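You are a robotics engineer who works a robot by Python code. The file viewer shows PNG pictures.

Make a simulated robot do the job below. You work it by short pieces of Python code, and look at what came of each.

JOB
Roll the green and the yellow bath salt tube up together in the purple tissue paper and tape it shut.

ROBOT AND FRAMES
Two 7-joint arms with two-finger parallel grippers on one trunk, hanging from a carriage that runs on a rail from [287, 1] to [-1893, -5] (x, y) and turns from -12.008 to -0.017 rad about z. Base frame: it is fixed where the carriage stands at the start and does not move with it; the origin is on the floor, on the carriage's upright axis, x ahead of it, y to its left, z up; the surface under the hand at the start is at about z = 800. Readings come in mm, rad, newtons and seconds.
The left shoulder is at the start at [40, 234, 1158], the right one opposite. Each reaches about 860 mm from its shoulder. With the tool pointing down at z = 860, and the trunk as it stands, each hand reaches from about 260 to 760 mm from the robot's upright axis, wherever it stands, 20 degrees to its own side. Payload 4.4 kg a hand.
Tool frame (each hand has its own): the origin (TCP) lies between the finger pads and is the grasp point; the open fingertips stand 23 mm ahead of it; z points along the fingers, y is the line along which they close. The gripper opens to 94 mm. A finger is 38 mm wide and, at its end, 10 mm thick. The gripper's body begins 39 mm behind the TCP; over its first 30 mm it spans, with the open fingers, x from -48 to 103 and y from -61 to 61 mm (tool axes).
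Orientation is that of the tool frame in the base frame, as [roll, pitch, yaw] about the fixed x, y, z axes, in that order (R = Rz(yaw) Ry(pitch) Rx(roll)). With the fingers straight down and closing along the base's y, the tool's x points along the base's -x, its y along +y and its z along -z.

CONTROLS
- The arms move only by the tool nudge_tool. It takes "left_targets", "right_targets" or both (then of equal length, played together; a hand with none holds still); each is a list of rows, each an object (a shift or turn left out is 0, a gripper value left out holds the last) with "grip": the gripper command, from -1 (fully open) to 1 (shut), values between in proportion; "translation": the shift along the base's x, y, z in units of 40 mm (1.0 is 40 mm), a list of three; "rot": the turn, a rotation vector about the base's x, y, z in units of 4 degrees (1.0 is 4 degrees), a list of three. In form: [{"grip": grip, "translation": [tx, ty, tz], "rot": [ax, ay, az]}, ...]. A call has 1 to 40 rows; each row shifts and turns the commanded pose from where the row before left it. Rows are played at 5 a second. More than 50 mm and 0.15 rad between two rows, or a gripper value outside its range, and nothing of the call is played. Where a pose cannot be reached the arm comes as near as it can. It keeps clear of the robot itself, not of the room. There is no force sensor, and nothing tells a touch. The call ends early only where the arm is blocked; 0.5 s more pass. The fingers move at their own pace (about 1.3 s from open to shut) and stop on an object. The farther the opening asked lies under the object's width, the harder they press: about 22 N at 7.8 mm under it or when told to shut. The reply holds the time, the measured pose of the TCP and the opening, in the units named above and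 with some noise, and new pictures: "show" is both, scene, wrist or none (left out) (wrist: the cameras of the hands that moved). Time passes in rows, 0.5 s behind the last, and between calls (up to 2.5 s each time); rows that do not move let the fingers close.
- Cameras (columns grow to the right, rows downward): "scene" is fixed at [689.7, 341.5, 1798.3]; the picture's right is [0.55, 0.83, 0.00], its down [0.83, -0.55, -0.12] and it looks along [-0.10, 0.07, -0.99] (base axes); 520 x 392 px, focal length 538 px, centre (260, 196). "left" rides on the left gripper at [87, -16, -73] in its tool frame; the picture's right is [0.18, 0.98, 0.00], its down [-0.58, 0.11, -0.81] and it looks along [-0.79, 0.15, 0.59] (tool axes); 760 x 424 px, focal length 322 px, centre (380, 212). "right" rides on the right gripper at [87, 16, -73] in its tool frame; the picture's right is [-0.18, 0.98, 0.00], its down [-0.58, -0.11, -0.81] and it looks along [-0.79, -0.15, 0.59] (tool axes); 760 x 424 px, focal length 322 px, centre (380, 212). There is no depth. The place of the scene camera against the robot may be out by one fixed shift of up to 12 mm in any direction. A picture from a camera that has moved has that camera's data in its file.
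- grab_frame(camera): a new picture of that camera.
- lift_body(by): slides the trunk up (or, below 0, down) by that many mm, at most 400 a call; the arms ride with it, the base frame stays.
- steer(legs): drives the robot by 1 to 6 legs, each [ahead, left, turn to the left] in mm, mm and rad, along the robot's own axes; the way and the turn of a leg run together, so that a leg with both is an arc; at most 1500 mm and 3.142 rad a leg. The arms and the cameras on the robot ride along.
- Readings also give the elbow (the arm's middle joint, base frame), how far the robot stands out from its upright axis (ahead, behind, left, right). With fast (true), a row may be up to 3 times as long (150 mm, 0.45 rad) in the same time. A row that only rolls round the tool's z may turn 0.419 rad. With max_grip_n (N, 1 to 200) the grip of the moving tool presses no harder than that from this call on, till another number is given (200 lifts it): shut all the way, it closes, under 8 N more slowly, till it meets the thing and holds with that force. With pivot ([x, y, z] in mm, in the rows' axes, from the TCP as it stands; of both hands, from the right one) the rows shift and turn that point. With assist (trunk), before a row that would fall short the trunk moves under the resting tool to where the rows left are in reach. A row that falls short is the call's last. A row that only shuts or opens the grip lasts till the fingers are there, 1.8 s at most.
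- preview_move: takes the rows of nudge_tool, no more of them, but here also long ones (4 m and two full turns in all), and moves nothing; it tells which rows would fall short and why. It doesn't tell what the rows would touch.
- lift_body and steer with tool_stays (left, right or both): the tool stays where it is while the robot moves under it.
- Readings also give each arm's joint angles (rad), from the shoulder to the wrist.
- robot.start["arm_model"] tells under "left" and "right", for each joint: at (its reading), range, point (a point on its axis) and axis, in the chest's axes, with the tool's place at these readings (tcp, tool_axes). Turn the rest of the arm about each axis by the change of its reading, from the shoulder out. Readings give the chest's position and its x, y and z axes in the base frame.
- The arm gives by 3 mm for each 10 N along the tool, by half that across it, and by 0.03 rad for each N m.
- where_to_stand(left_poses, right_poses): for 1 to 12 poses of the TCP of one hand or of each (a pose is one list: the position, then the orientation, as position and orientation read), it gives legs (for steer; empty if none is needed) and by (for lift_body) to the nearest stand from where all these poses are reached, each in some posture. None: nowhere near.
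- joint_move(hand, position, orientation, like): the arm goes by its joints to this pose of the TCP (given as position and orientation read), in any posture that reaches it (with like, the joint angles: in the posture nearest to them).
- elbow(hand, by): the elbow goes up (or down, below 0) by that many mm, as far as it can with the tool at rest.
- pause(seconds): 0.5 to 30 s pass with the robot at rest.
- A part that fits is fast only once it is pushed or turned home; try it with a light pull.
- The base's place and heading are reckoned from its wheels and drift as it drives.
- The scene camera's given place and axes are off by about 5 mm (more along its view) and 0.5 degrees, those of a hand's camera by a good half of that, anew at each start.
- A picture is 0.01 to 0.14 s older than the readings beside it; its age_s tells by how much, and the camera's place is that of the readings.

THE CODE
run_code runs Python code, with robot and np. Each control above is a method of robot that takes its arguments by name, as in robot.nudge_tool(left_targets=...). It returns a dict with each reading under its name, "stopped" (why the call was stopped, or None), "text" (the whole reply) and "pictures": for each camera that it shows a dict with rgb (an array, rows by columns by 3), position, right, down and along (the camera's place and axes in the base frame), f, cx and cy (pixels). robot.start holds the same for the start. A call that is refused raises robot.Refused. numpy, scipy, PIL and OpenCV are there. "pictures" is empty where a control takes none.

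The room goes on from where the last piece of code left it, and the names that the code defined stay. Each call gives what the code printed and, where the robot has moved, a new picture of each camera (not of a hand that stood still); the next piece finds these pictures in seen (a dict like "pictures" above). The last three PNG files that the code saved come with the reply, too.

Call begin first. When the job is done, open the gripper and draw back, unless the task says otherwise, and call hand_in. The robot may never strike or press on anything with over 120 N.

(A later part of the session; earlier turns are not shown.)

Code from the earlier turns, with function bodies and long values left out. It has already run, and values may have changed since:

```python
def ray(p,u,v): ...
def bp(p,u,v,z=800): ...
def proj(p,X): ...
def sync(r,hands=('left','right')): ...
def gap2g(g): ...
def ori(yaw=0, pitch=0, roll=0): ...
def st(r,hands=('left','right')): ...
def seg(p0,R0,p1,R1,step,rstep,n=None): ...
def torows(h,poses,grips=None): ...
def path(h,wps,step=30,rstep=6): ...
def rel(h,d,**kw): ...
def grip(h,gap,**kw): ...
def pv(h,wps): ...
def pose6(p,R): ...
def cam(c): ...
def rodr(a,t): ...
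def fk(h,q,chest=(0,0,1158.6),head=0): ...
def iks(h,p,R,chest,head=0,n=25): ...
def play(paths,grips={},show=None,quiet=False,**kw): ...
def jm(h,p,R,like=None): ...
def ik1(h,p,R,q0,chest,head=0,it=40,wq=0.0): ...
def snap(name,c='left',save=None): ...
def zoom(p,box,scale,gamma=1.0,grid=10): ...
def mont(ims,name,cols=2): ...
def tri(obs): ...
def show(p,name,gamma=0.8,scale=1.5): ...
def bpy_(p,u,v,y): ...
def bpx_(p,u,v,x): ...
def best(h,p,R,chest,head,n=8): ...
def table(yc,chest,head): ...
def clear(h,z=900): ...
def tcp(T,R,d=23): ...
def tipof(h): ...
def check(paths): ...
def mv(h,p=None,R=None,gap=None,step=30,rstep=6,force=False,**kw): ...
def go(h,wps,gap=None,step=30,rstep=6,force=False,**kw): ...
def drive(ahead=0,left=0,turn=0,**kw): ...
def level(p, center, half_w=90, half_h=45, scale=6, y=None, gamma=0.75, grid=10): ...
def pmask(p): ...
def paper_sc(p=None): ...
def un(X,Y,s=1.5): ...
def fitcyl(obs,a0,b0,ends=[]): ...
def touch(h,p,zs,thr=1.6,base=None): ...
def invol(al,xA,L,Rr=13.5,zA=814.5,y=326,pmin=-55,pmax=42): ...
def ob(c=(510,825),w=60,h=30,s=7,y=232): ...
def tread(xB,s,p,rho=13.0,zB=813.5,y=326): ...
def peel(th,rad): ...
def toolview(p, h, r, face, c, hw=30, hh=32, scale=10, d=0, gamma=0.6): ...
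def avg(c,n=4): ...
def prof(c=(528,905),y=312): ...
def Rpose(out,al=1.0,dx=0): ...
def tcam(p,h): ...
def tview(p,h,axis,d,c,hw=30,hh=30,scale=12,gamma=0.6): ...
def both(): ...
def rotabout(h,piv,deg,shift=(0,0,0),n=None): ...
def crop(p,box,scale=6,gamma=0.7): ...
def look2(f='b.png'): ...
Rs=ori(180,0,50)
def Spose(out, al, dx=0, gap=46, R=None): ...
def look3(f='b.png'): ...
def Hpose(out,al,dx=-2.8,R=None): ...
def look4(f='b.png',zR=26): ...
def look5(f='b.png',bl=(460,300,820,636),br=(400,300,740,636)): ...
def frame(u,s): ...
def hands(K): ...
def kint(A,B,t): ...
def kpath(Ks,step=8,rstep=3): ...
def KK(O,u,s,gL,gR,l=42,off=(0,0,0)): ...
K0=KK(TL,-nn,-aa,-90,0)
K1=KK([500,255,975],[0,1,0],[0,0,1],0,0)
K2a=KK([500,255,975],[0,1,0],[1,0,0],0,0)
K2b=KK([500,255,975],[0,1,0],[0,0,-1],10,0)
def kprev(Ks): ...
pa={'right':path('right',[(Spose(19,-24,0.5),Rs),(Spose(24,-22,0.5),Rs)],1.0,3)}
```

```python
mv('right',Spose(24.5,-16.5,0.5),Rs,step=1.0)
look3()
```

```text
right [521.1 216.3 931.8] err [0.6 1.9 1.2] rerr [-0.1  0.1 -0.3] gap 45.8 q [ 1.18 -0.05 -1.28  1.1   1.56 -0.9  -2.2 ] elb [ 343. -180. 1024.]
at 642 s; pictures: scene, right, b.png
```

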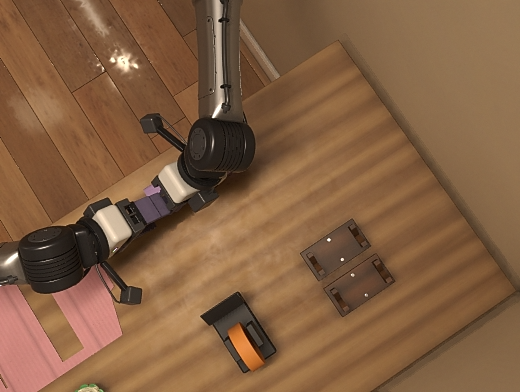

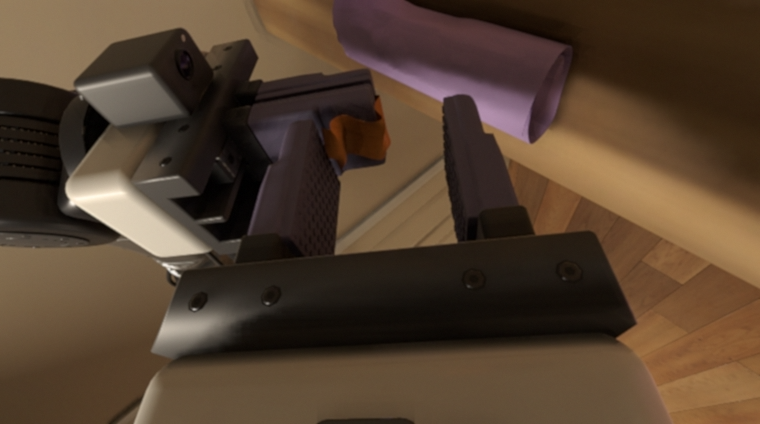

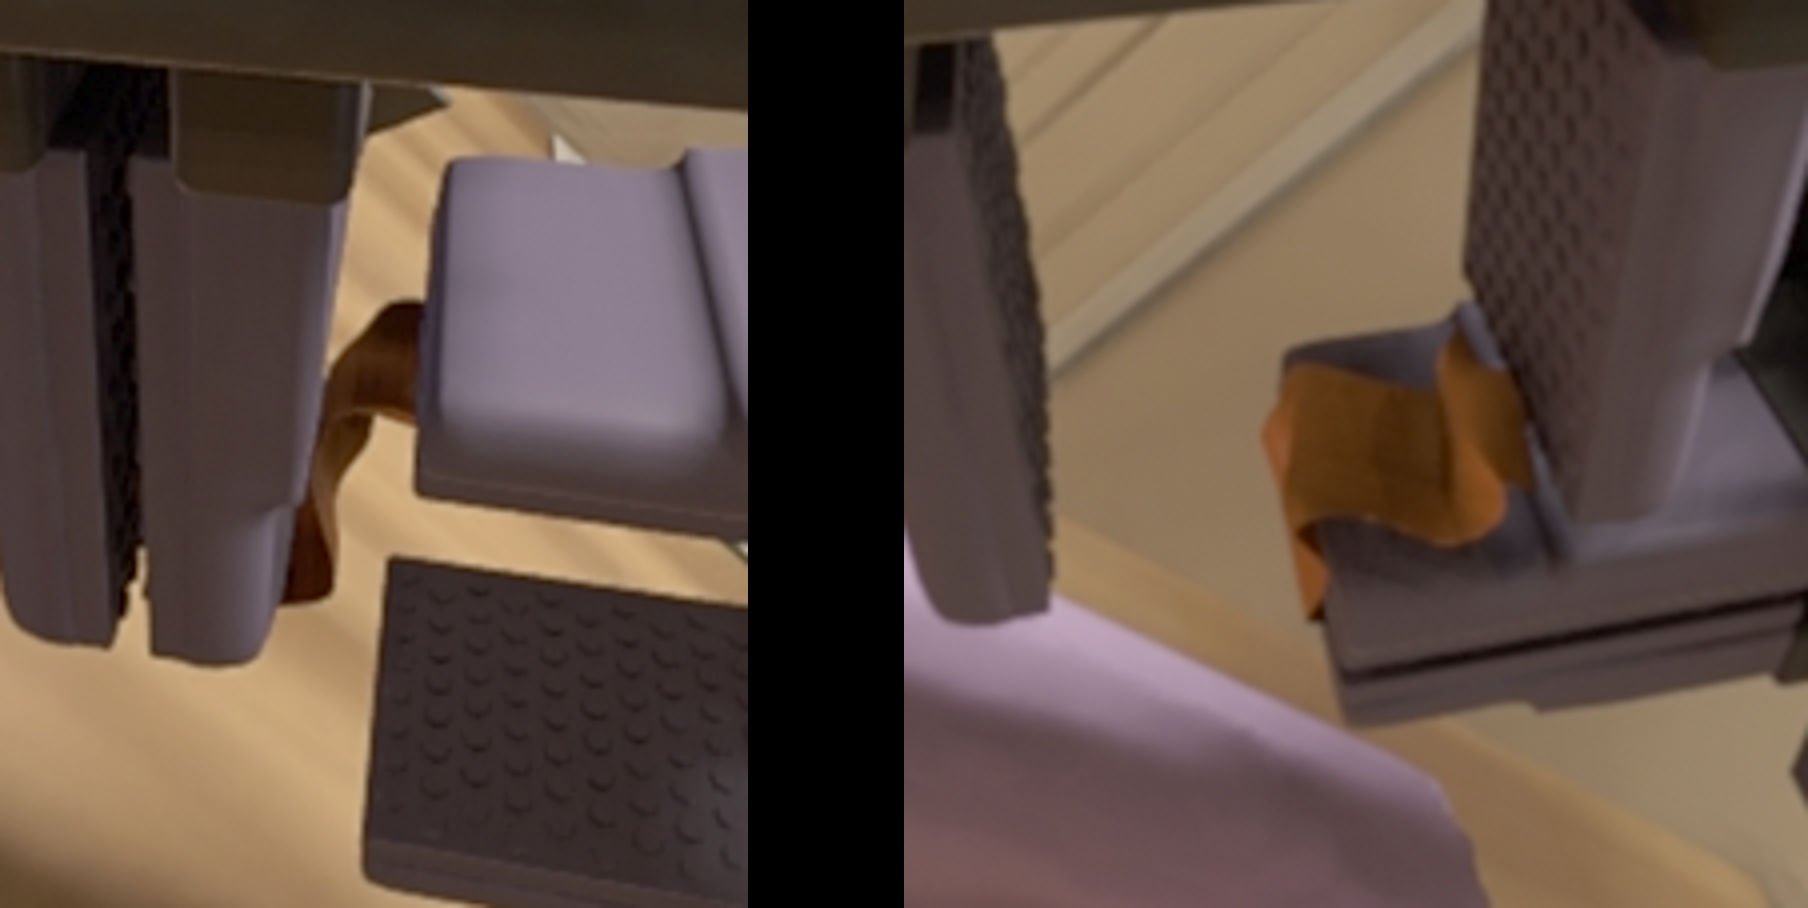

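```python
pr=avg('right',6); pl=avg('left',6)
mont([tview(pr,'right','y',-21.7,(0,18),22,14,16),tview(pr,'right','y',-23,(0,18),22,14,16)],'a.png',2)
crop(pr,(540,350,700,500),12).save('b.png')
```

```text
at 642 s; pictures: a.png, b.png
```

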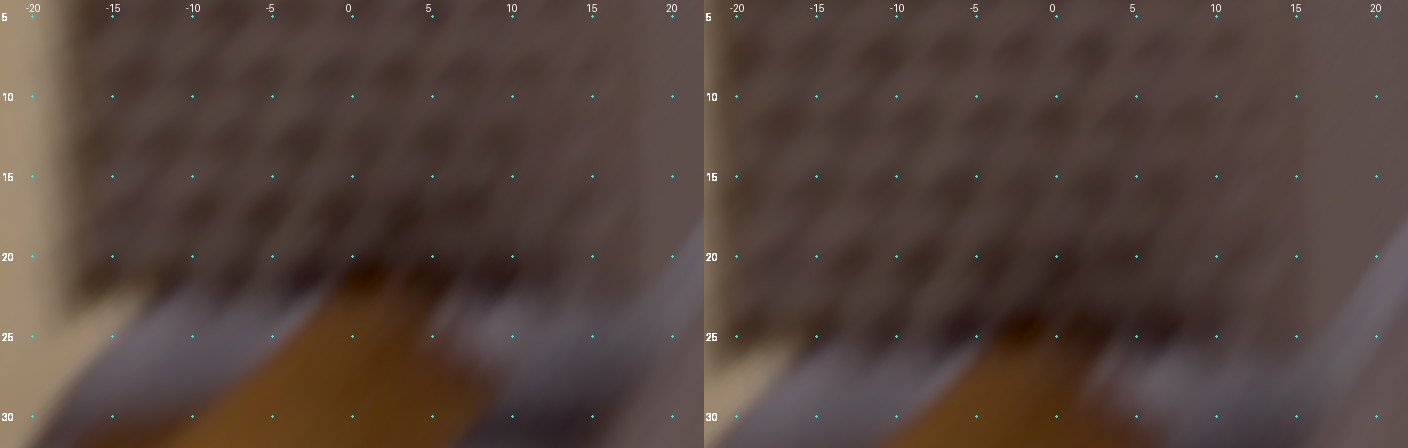

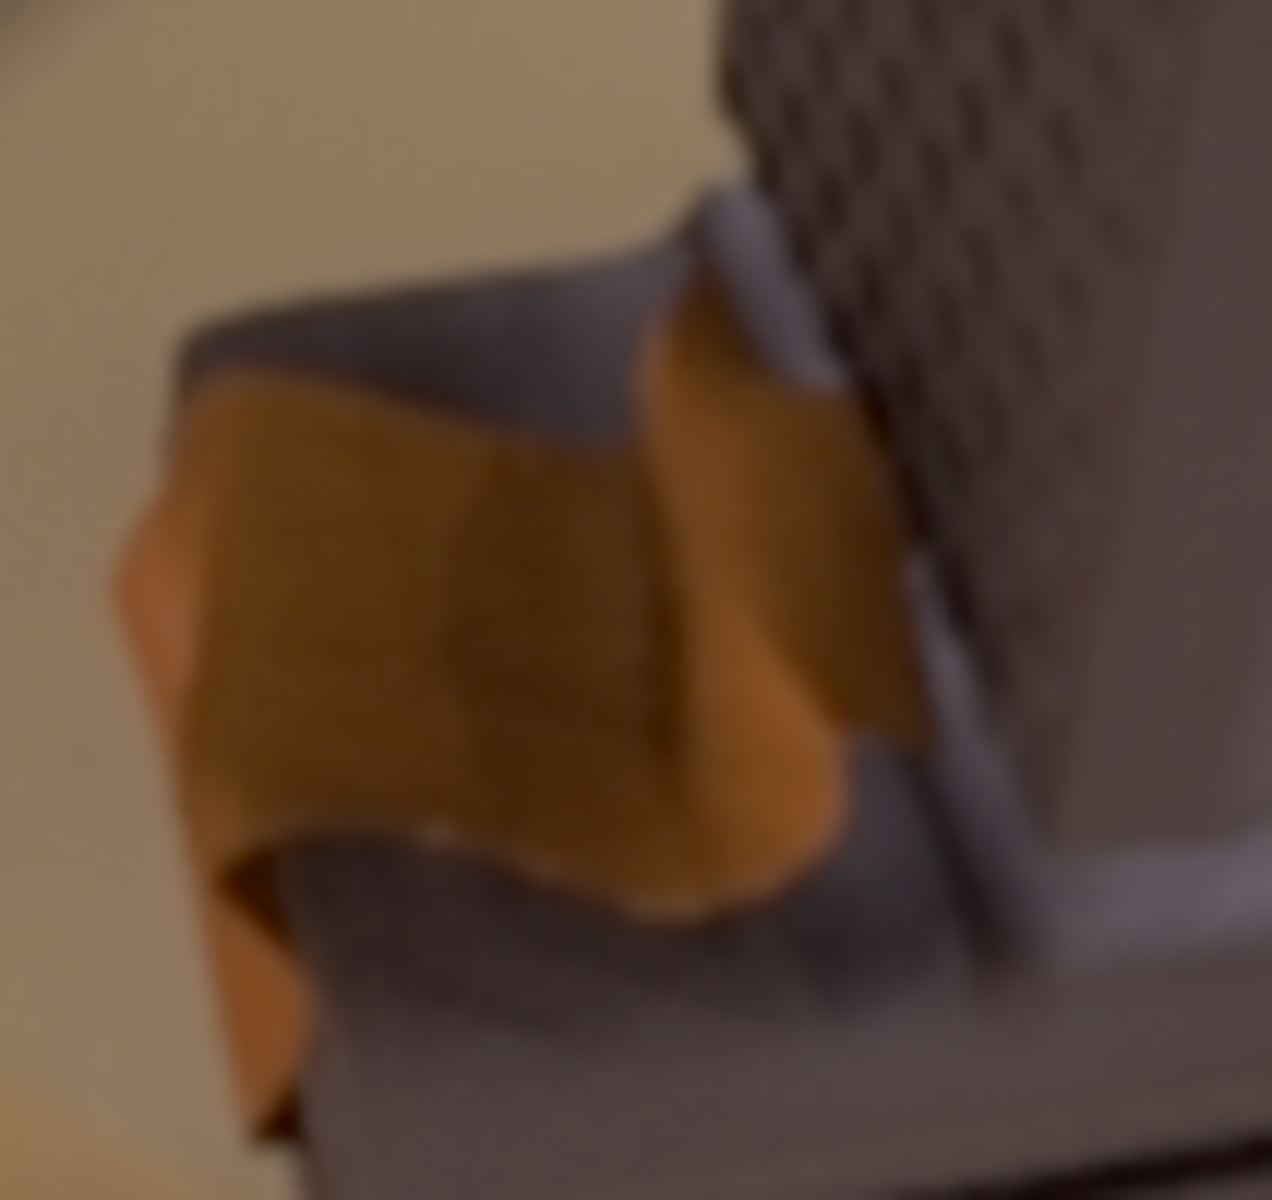

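```python
mv('right',Spose(25,-24,0.5),Rs,step=1.5)
look3()
```

```text
right [521.  219.6 938.4] err [0.5 0.7 1.8] rerr [-0.1  0.1 -0.3] gap 45.8 q [ 1.19 -0.06 -1.28  1.09  1.56 -0.9  -2.2 ] elb [ 344. -179. 1027.]
at 644 s; pictures: scene, right, b.png
```

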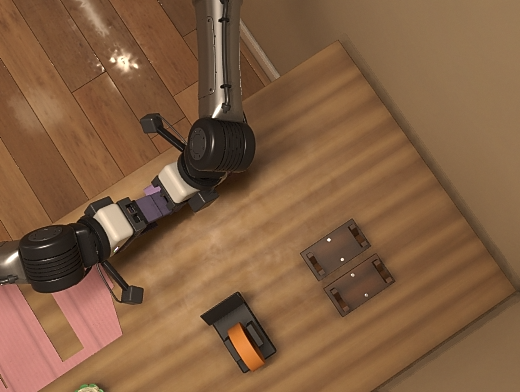

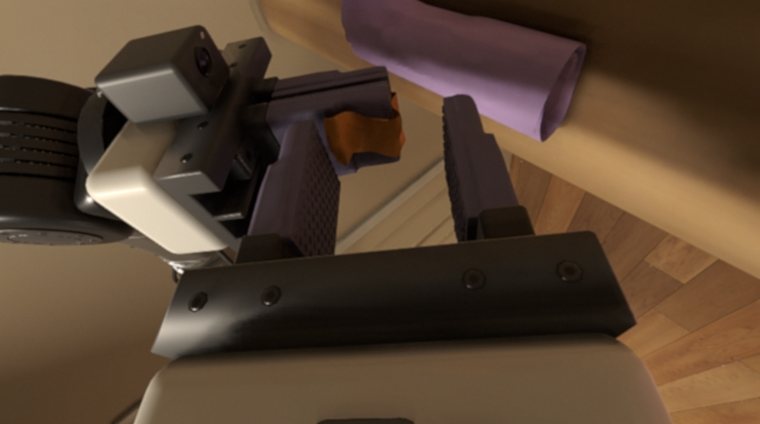

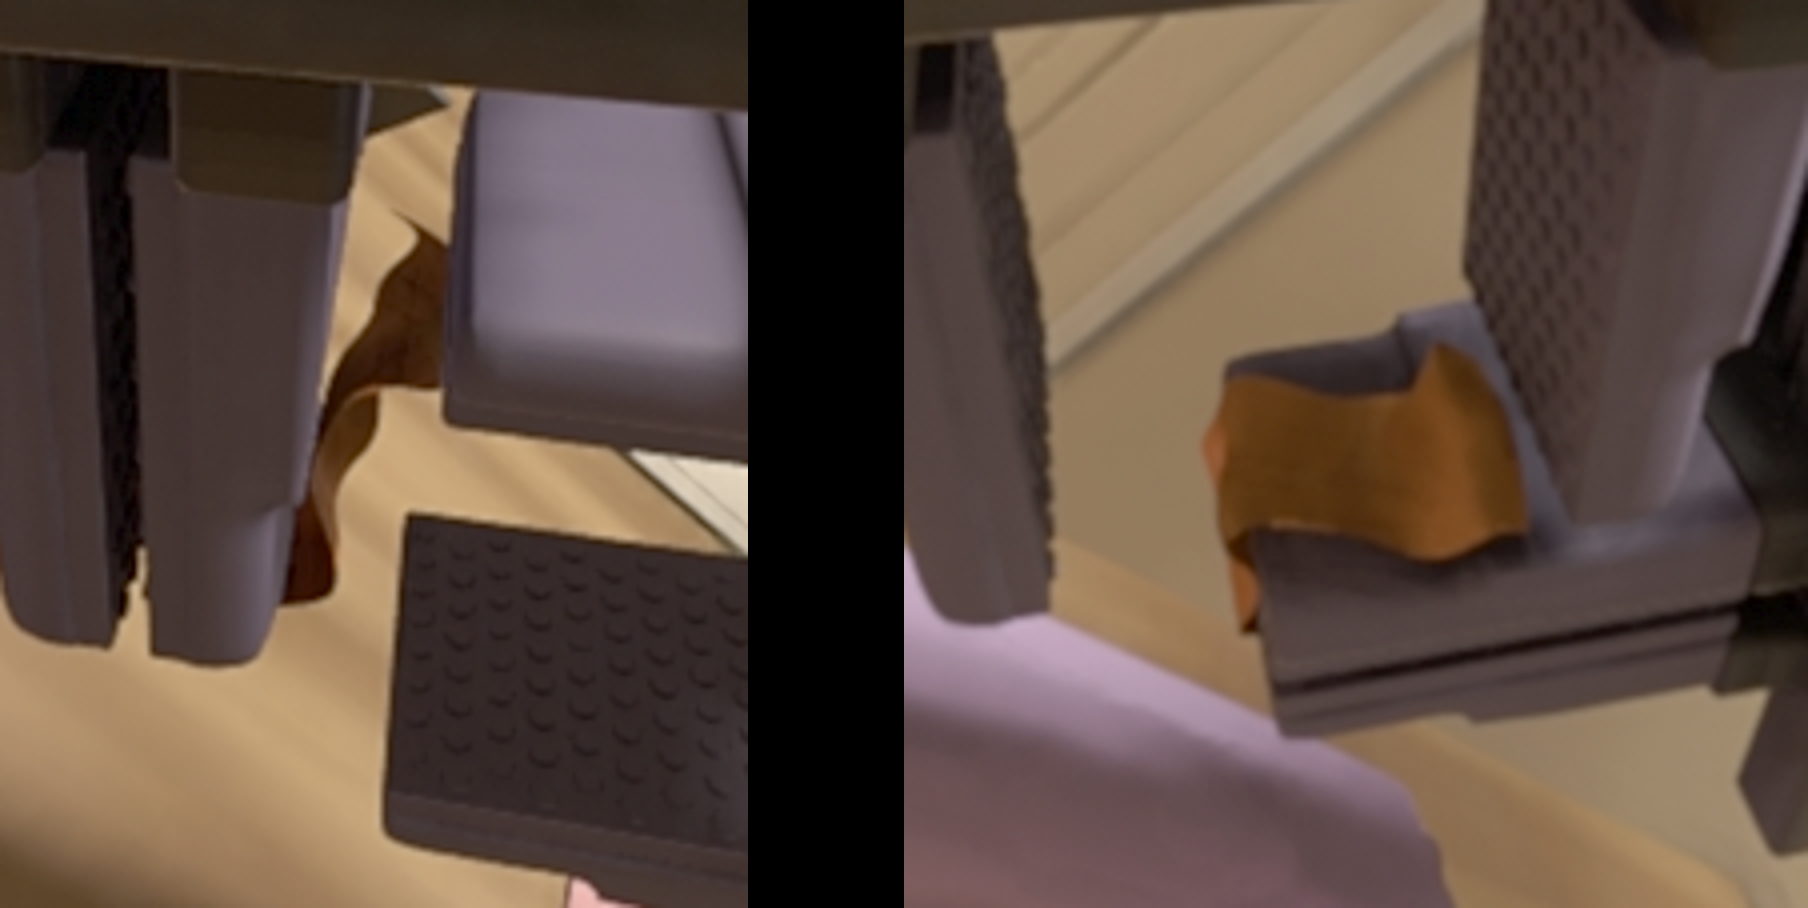

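```python
pa={'right':path('right',[(Spose(25,-28,0.5),Rs),(Spose(18,-28,0.5),Rs)],1.5,3)}
play(pa)
look3('a.png')
mv('right',Spose(17.8,-21,0.5),Rs,step=1.0)
look3()
```

```text
right [522.3 229.1 937.3] err [1.8 2.3 2.1] rerr [-0.   0.2 -0.2] gap 45.8 q [ 1.19 -0.09 -1.27  1.06  1.56 -0.9  -2.21] elb [ 341. -169. 1029.]
right [521.7 224.5 930.7] err [1.2 2.  1. ] rerr [-0.   0.1 -0.2] gap 45.8 q [ 1.18 -0.08 -1.27  1.07  1.55 -0.9  -2.22] elb [ 343. -171. 1027.]
at 647 s; pictures: scene, right, a.png, b.png
```

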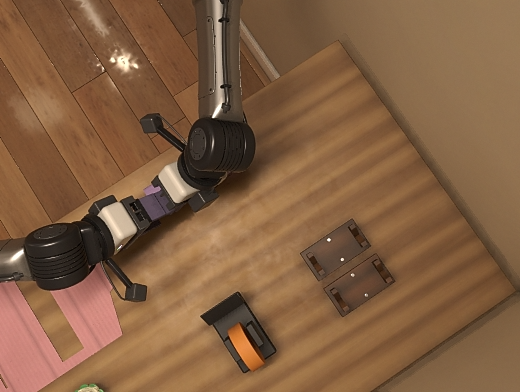

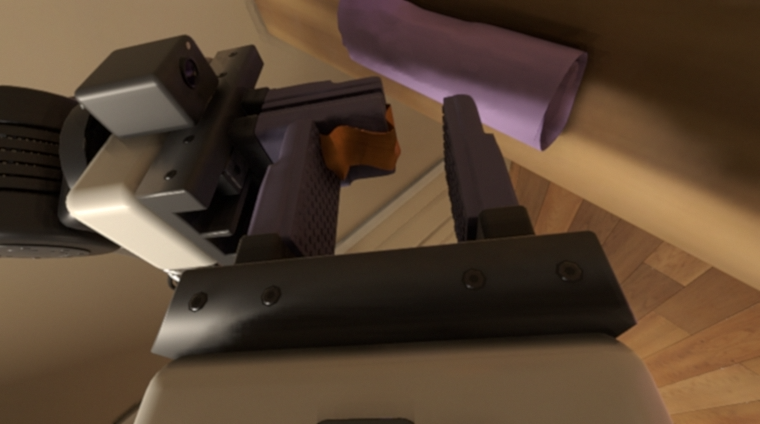

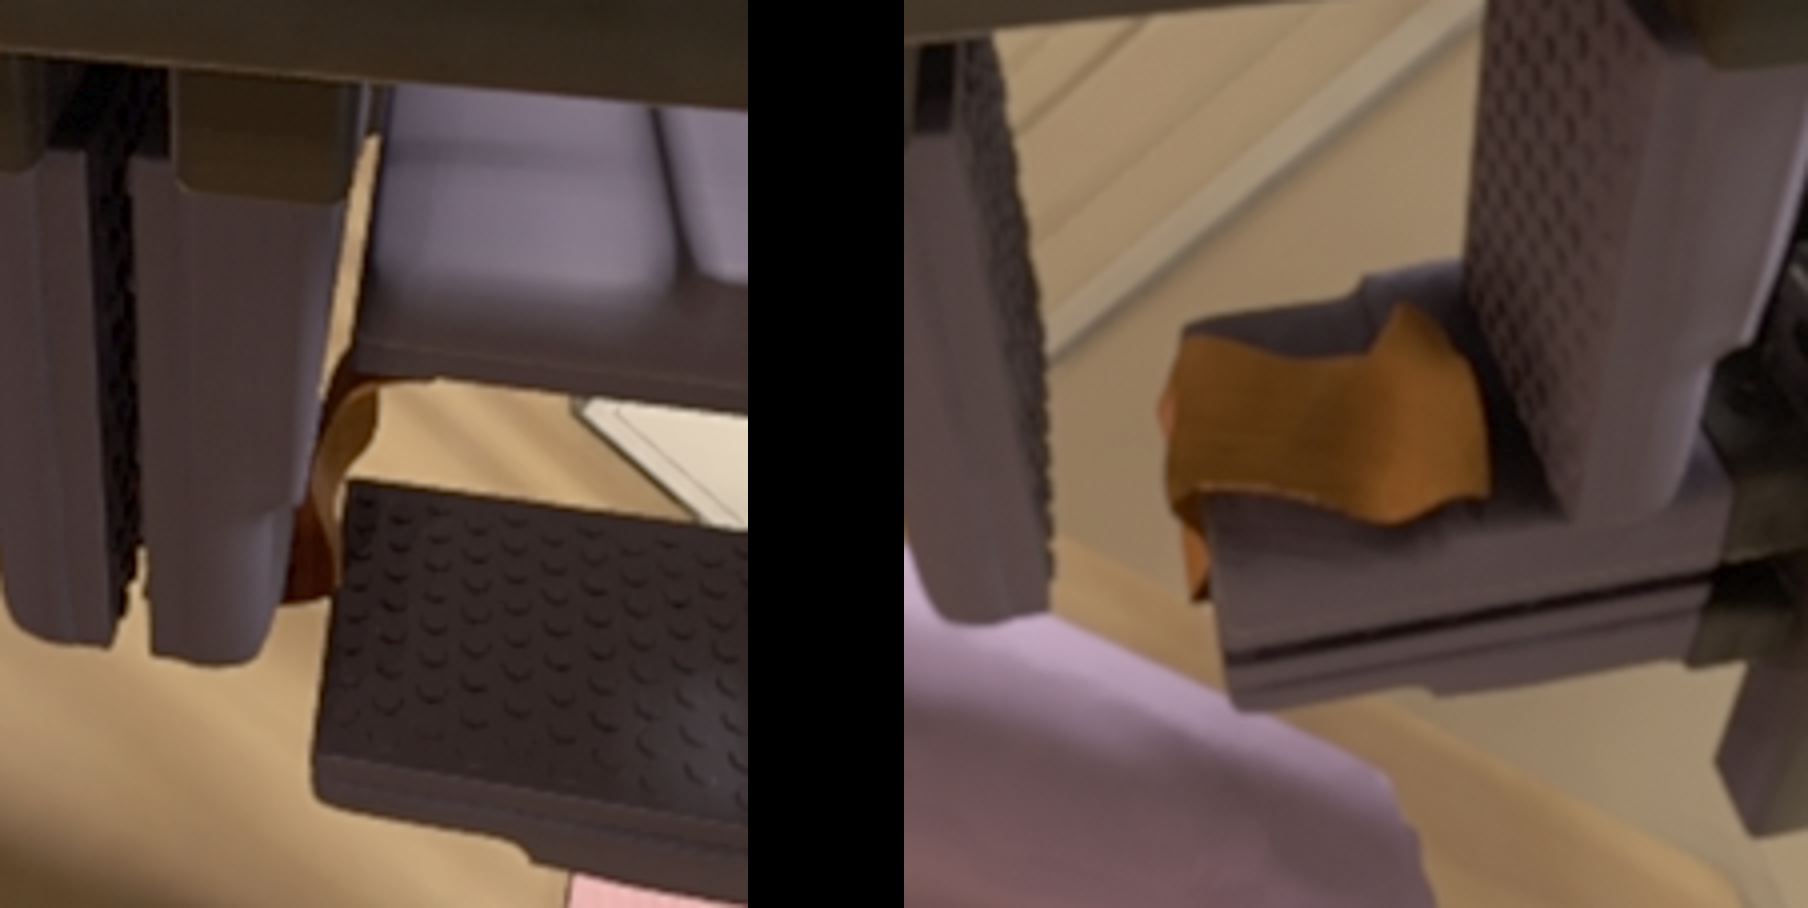

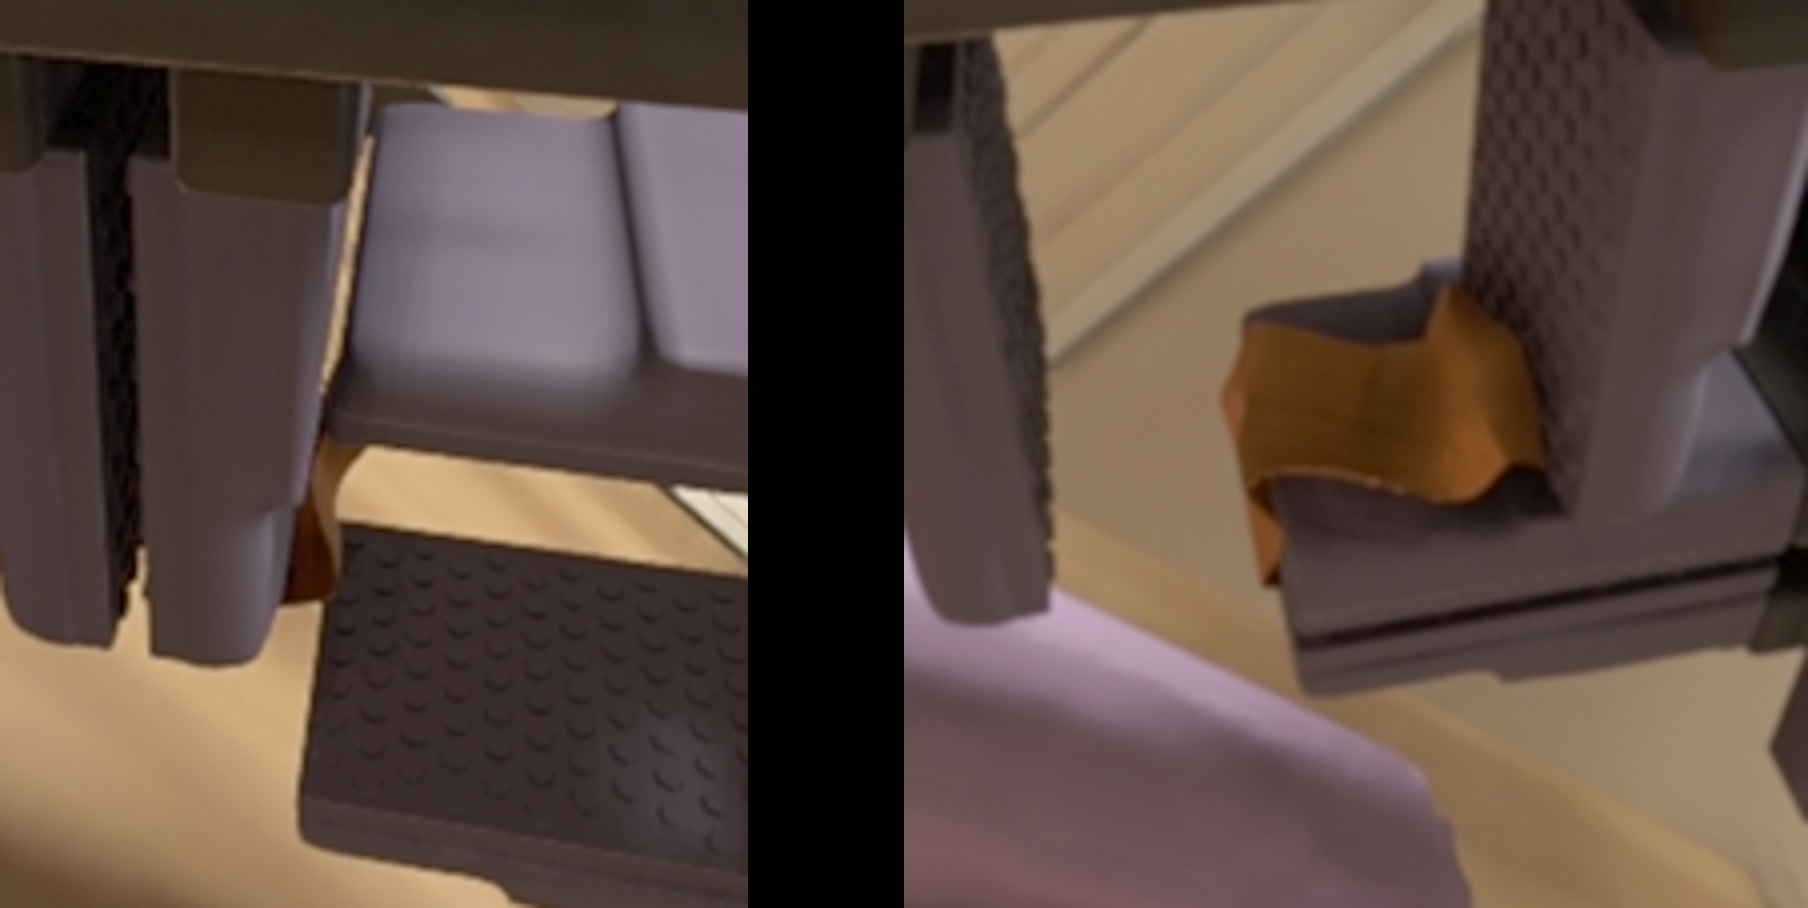

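```python
pa={'right':path('right',[(Spose(21,-19.5,0.5),Rs),(Spose(24,-16.5,0.5),Rs)],1.0,3)}
play(pa)
look3()
```

```text
right [520.6 216.9 931.3] err [0.1 2.1 1.1] rerr [-0.   0.1 -0.2] gap 45.8 q [ 1.17 -0.06 -1.27  1.1   1.55 -0.9  -2.2 ] elb [ 344. -182. 1024.]
at 649 s; pictures: scene, right, b.png
```

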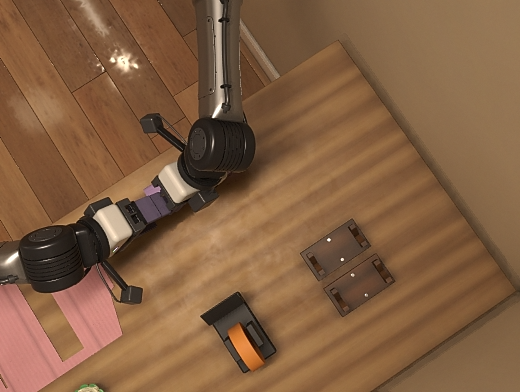

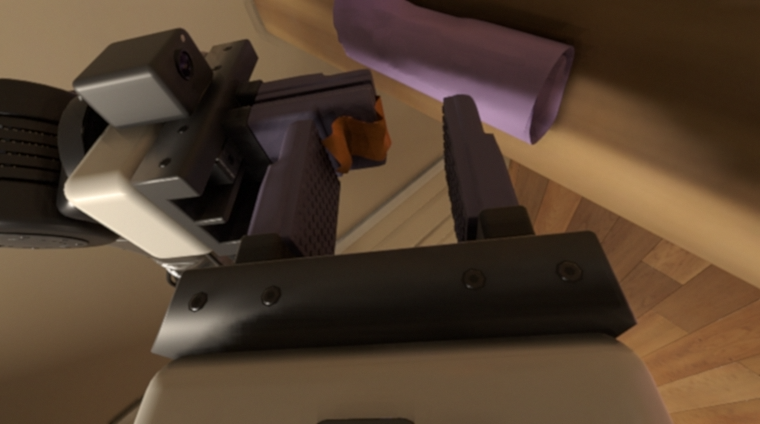

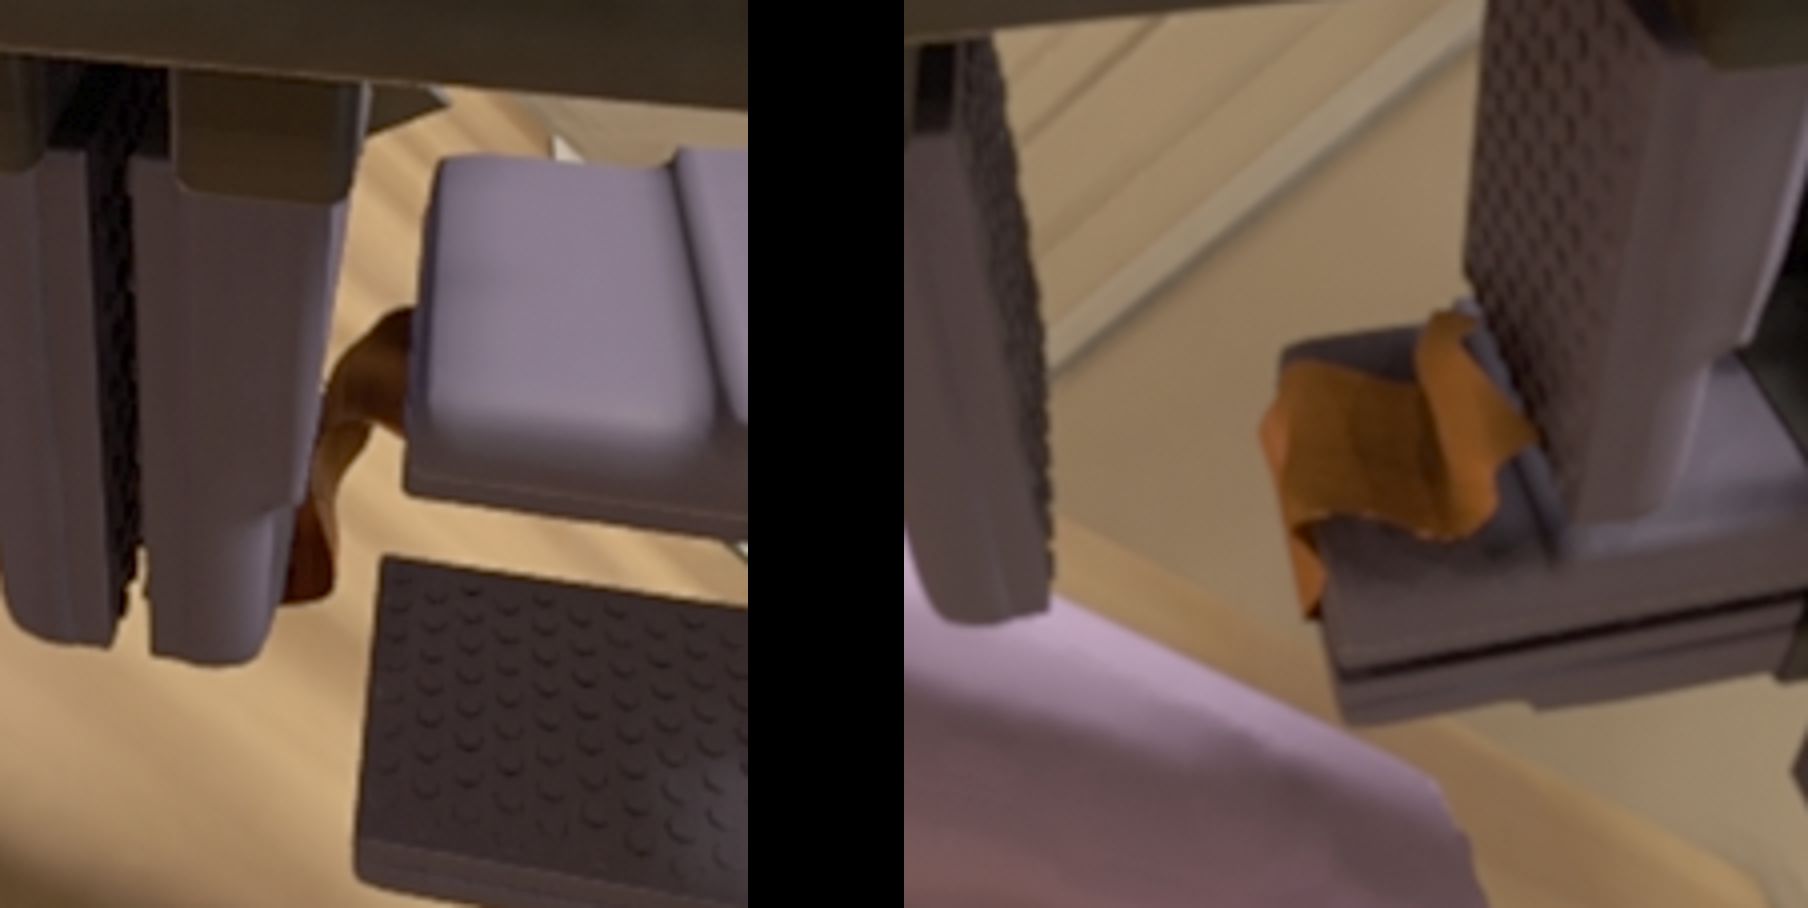

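```python
mv('right',Spose(25,-25,0.5),Rs,step=1.5,quiet=True)
mv('right',Spose(36,-25,0.5),Rs,step=3,quiet=True)
look3('a.png')
pl=avg('left',4)
mont([tview(pl,'left','x',10,(-16,3),18,26,12),tview(pl,'left','x',-13,(-16,3),18,26,12)],'c.png',2)
mv('right',Spose(36,-25,0.5,gap=19),Rs,gap=19,step=3)
look3()
```

```text
right [522.2 221.1 955.5] err [1.7 1.3 0.7] rerr [0.1 0.2 0.2] gap 31.9 q [ 1.21 -0.07 -1.25  1.1   1.55 -0.93 -2.18] elb [ 349. -178. 1036.]
at 654 s; pictures: scene, right, a.png, c.png, b.png
```

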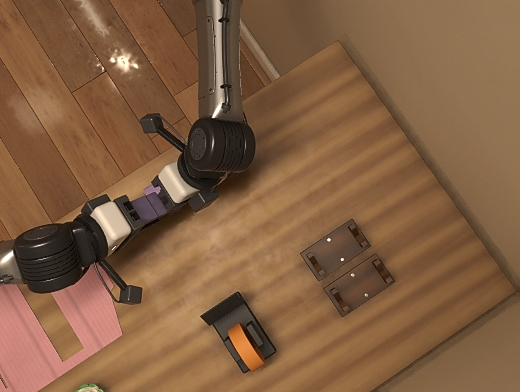

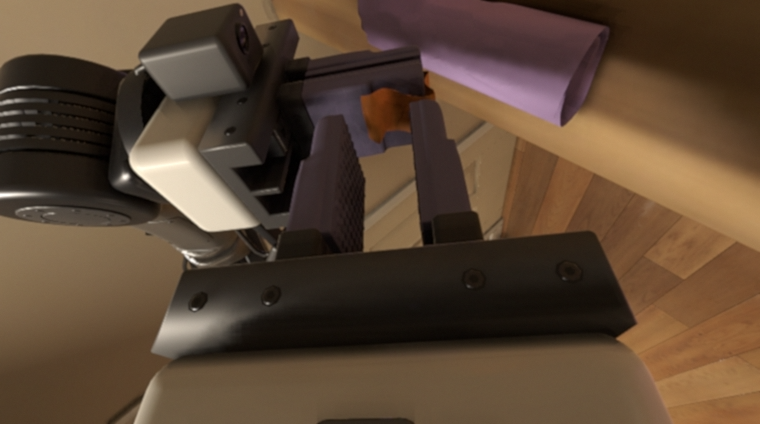

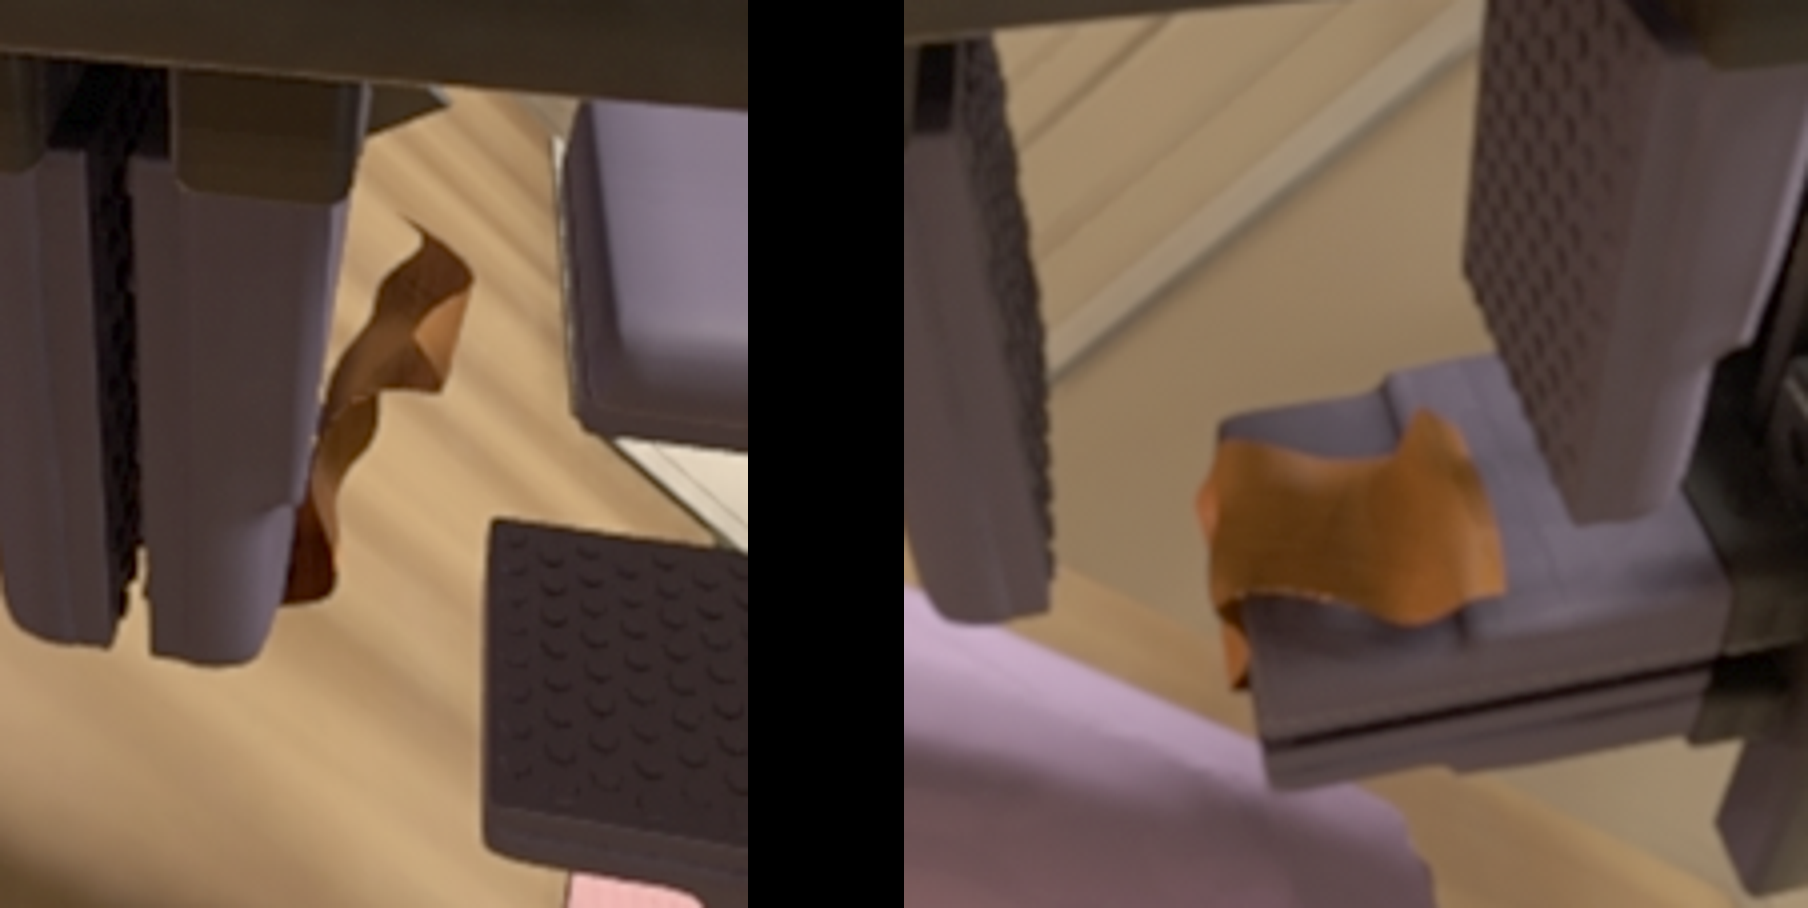

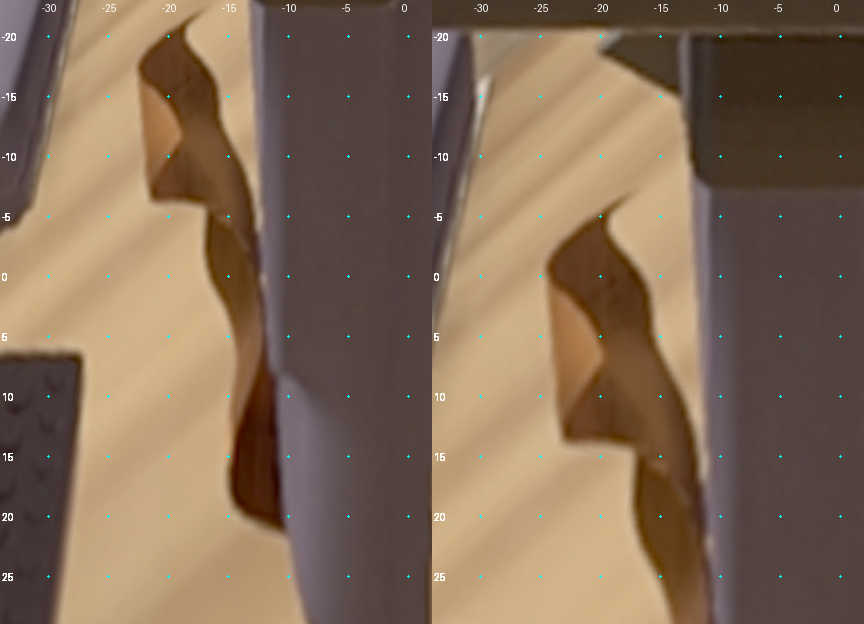

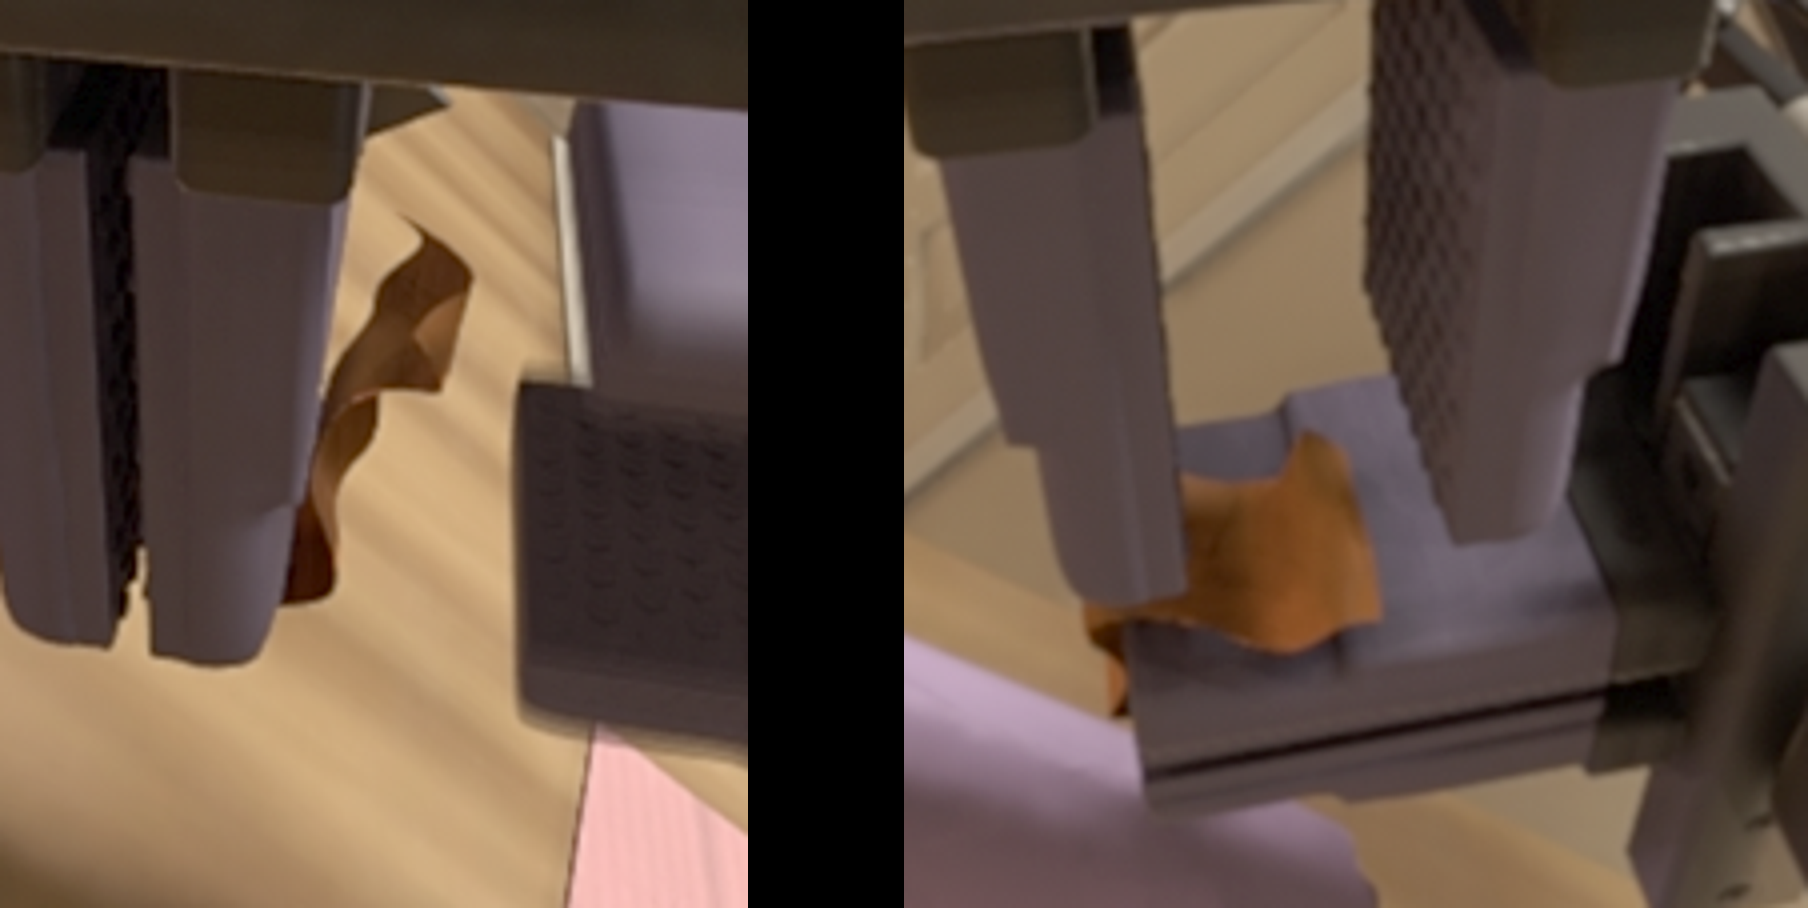

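```python
mv('right',Spose(21,-24.5,0.5,gap=19),Rs,step=2.5)
look3('a.png')
mv('right',Spose(21,-23,0.5,gap=19),Rs,step=1,quiet=True)
grip('right',9,max_grip_n=4); robot.pause(seconds=0.5)
look3()
```

```text
right [521.8 232.5 944.3] err [ 1.3  1.6 -0.5] rerr [0.1 0.3 0.2] gap 19.7 q [ 1.2  -0.1  -1.25  1.05  1.55 -0.92 -2.21] elb [ 342. -163. 1033.]
right [520.9 231.1 944.2] err [0.4 1.1 0.6] rerr [0.1 0.3 0.2] gap 7.2 q [ 1.21 -0.09 -1.28  1.06  1.58 -0.91 -2.21] elb [ 345. -170. 1037.]
at 658 s; pictures: scene, right, a.png, b.png
```

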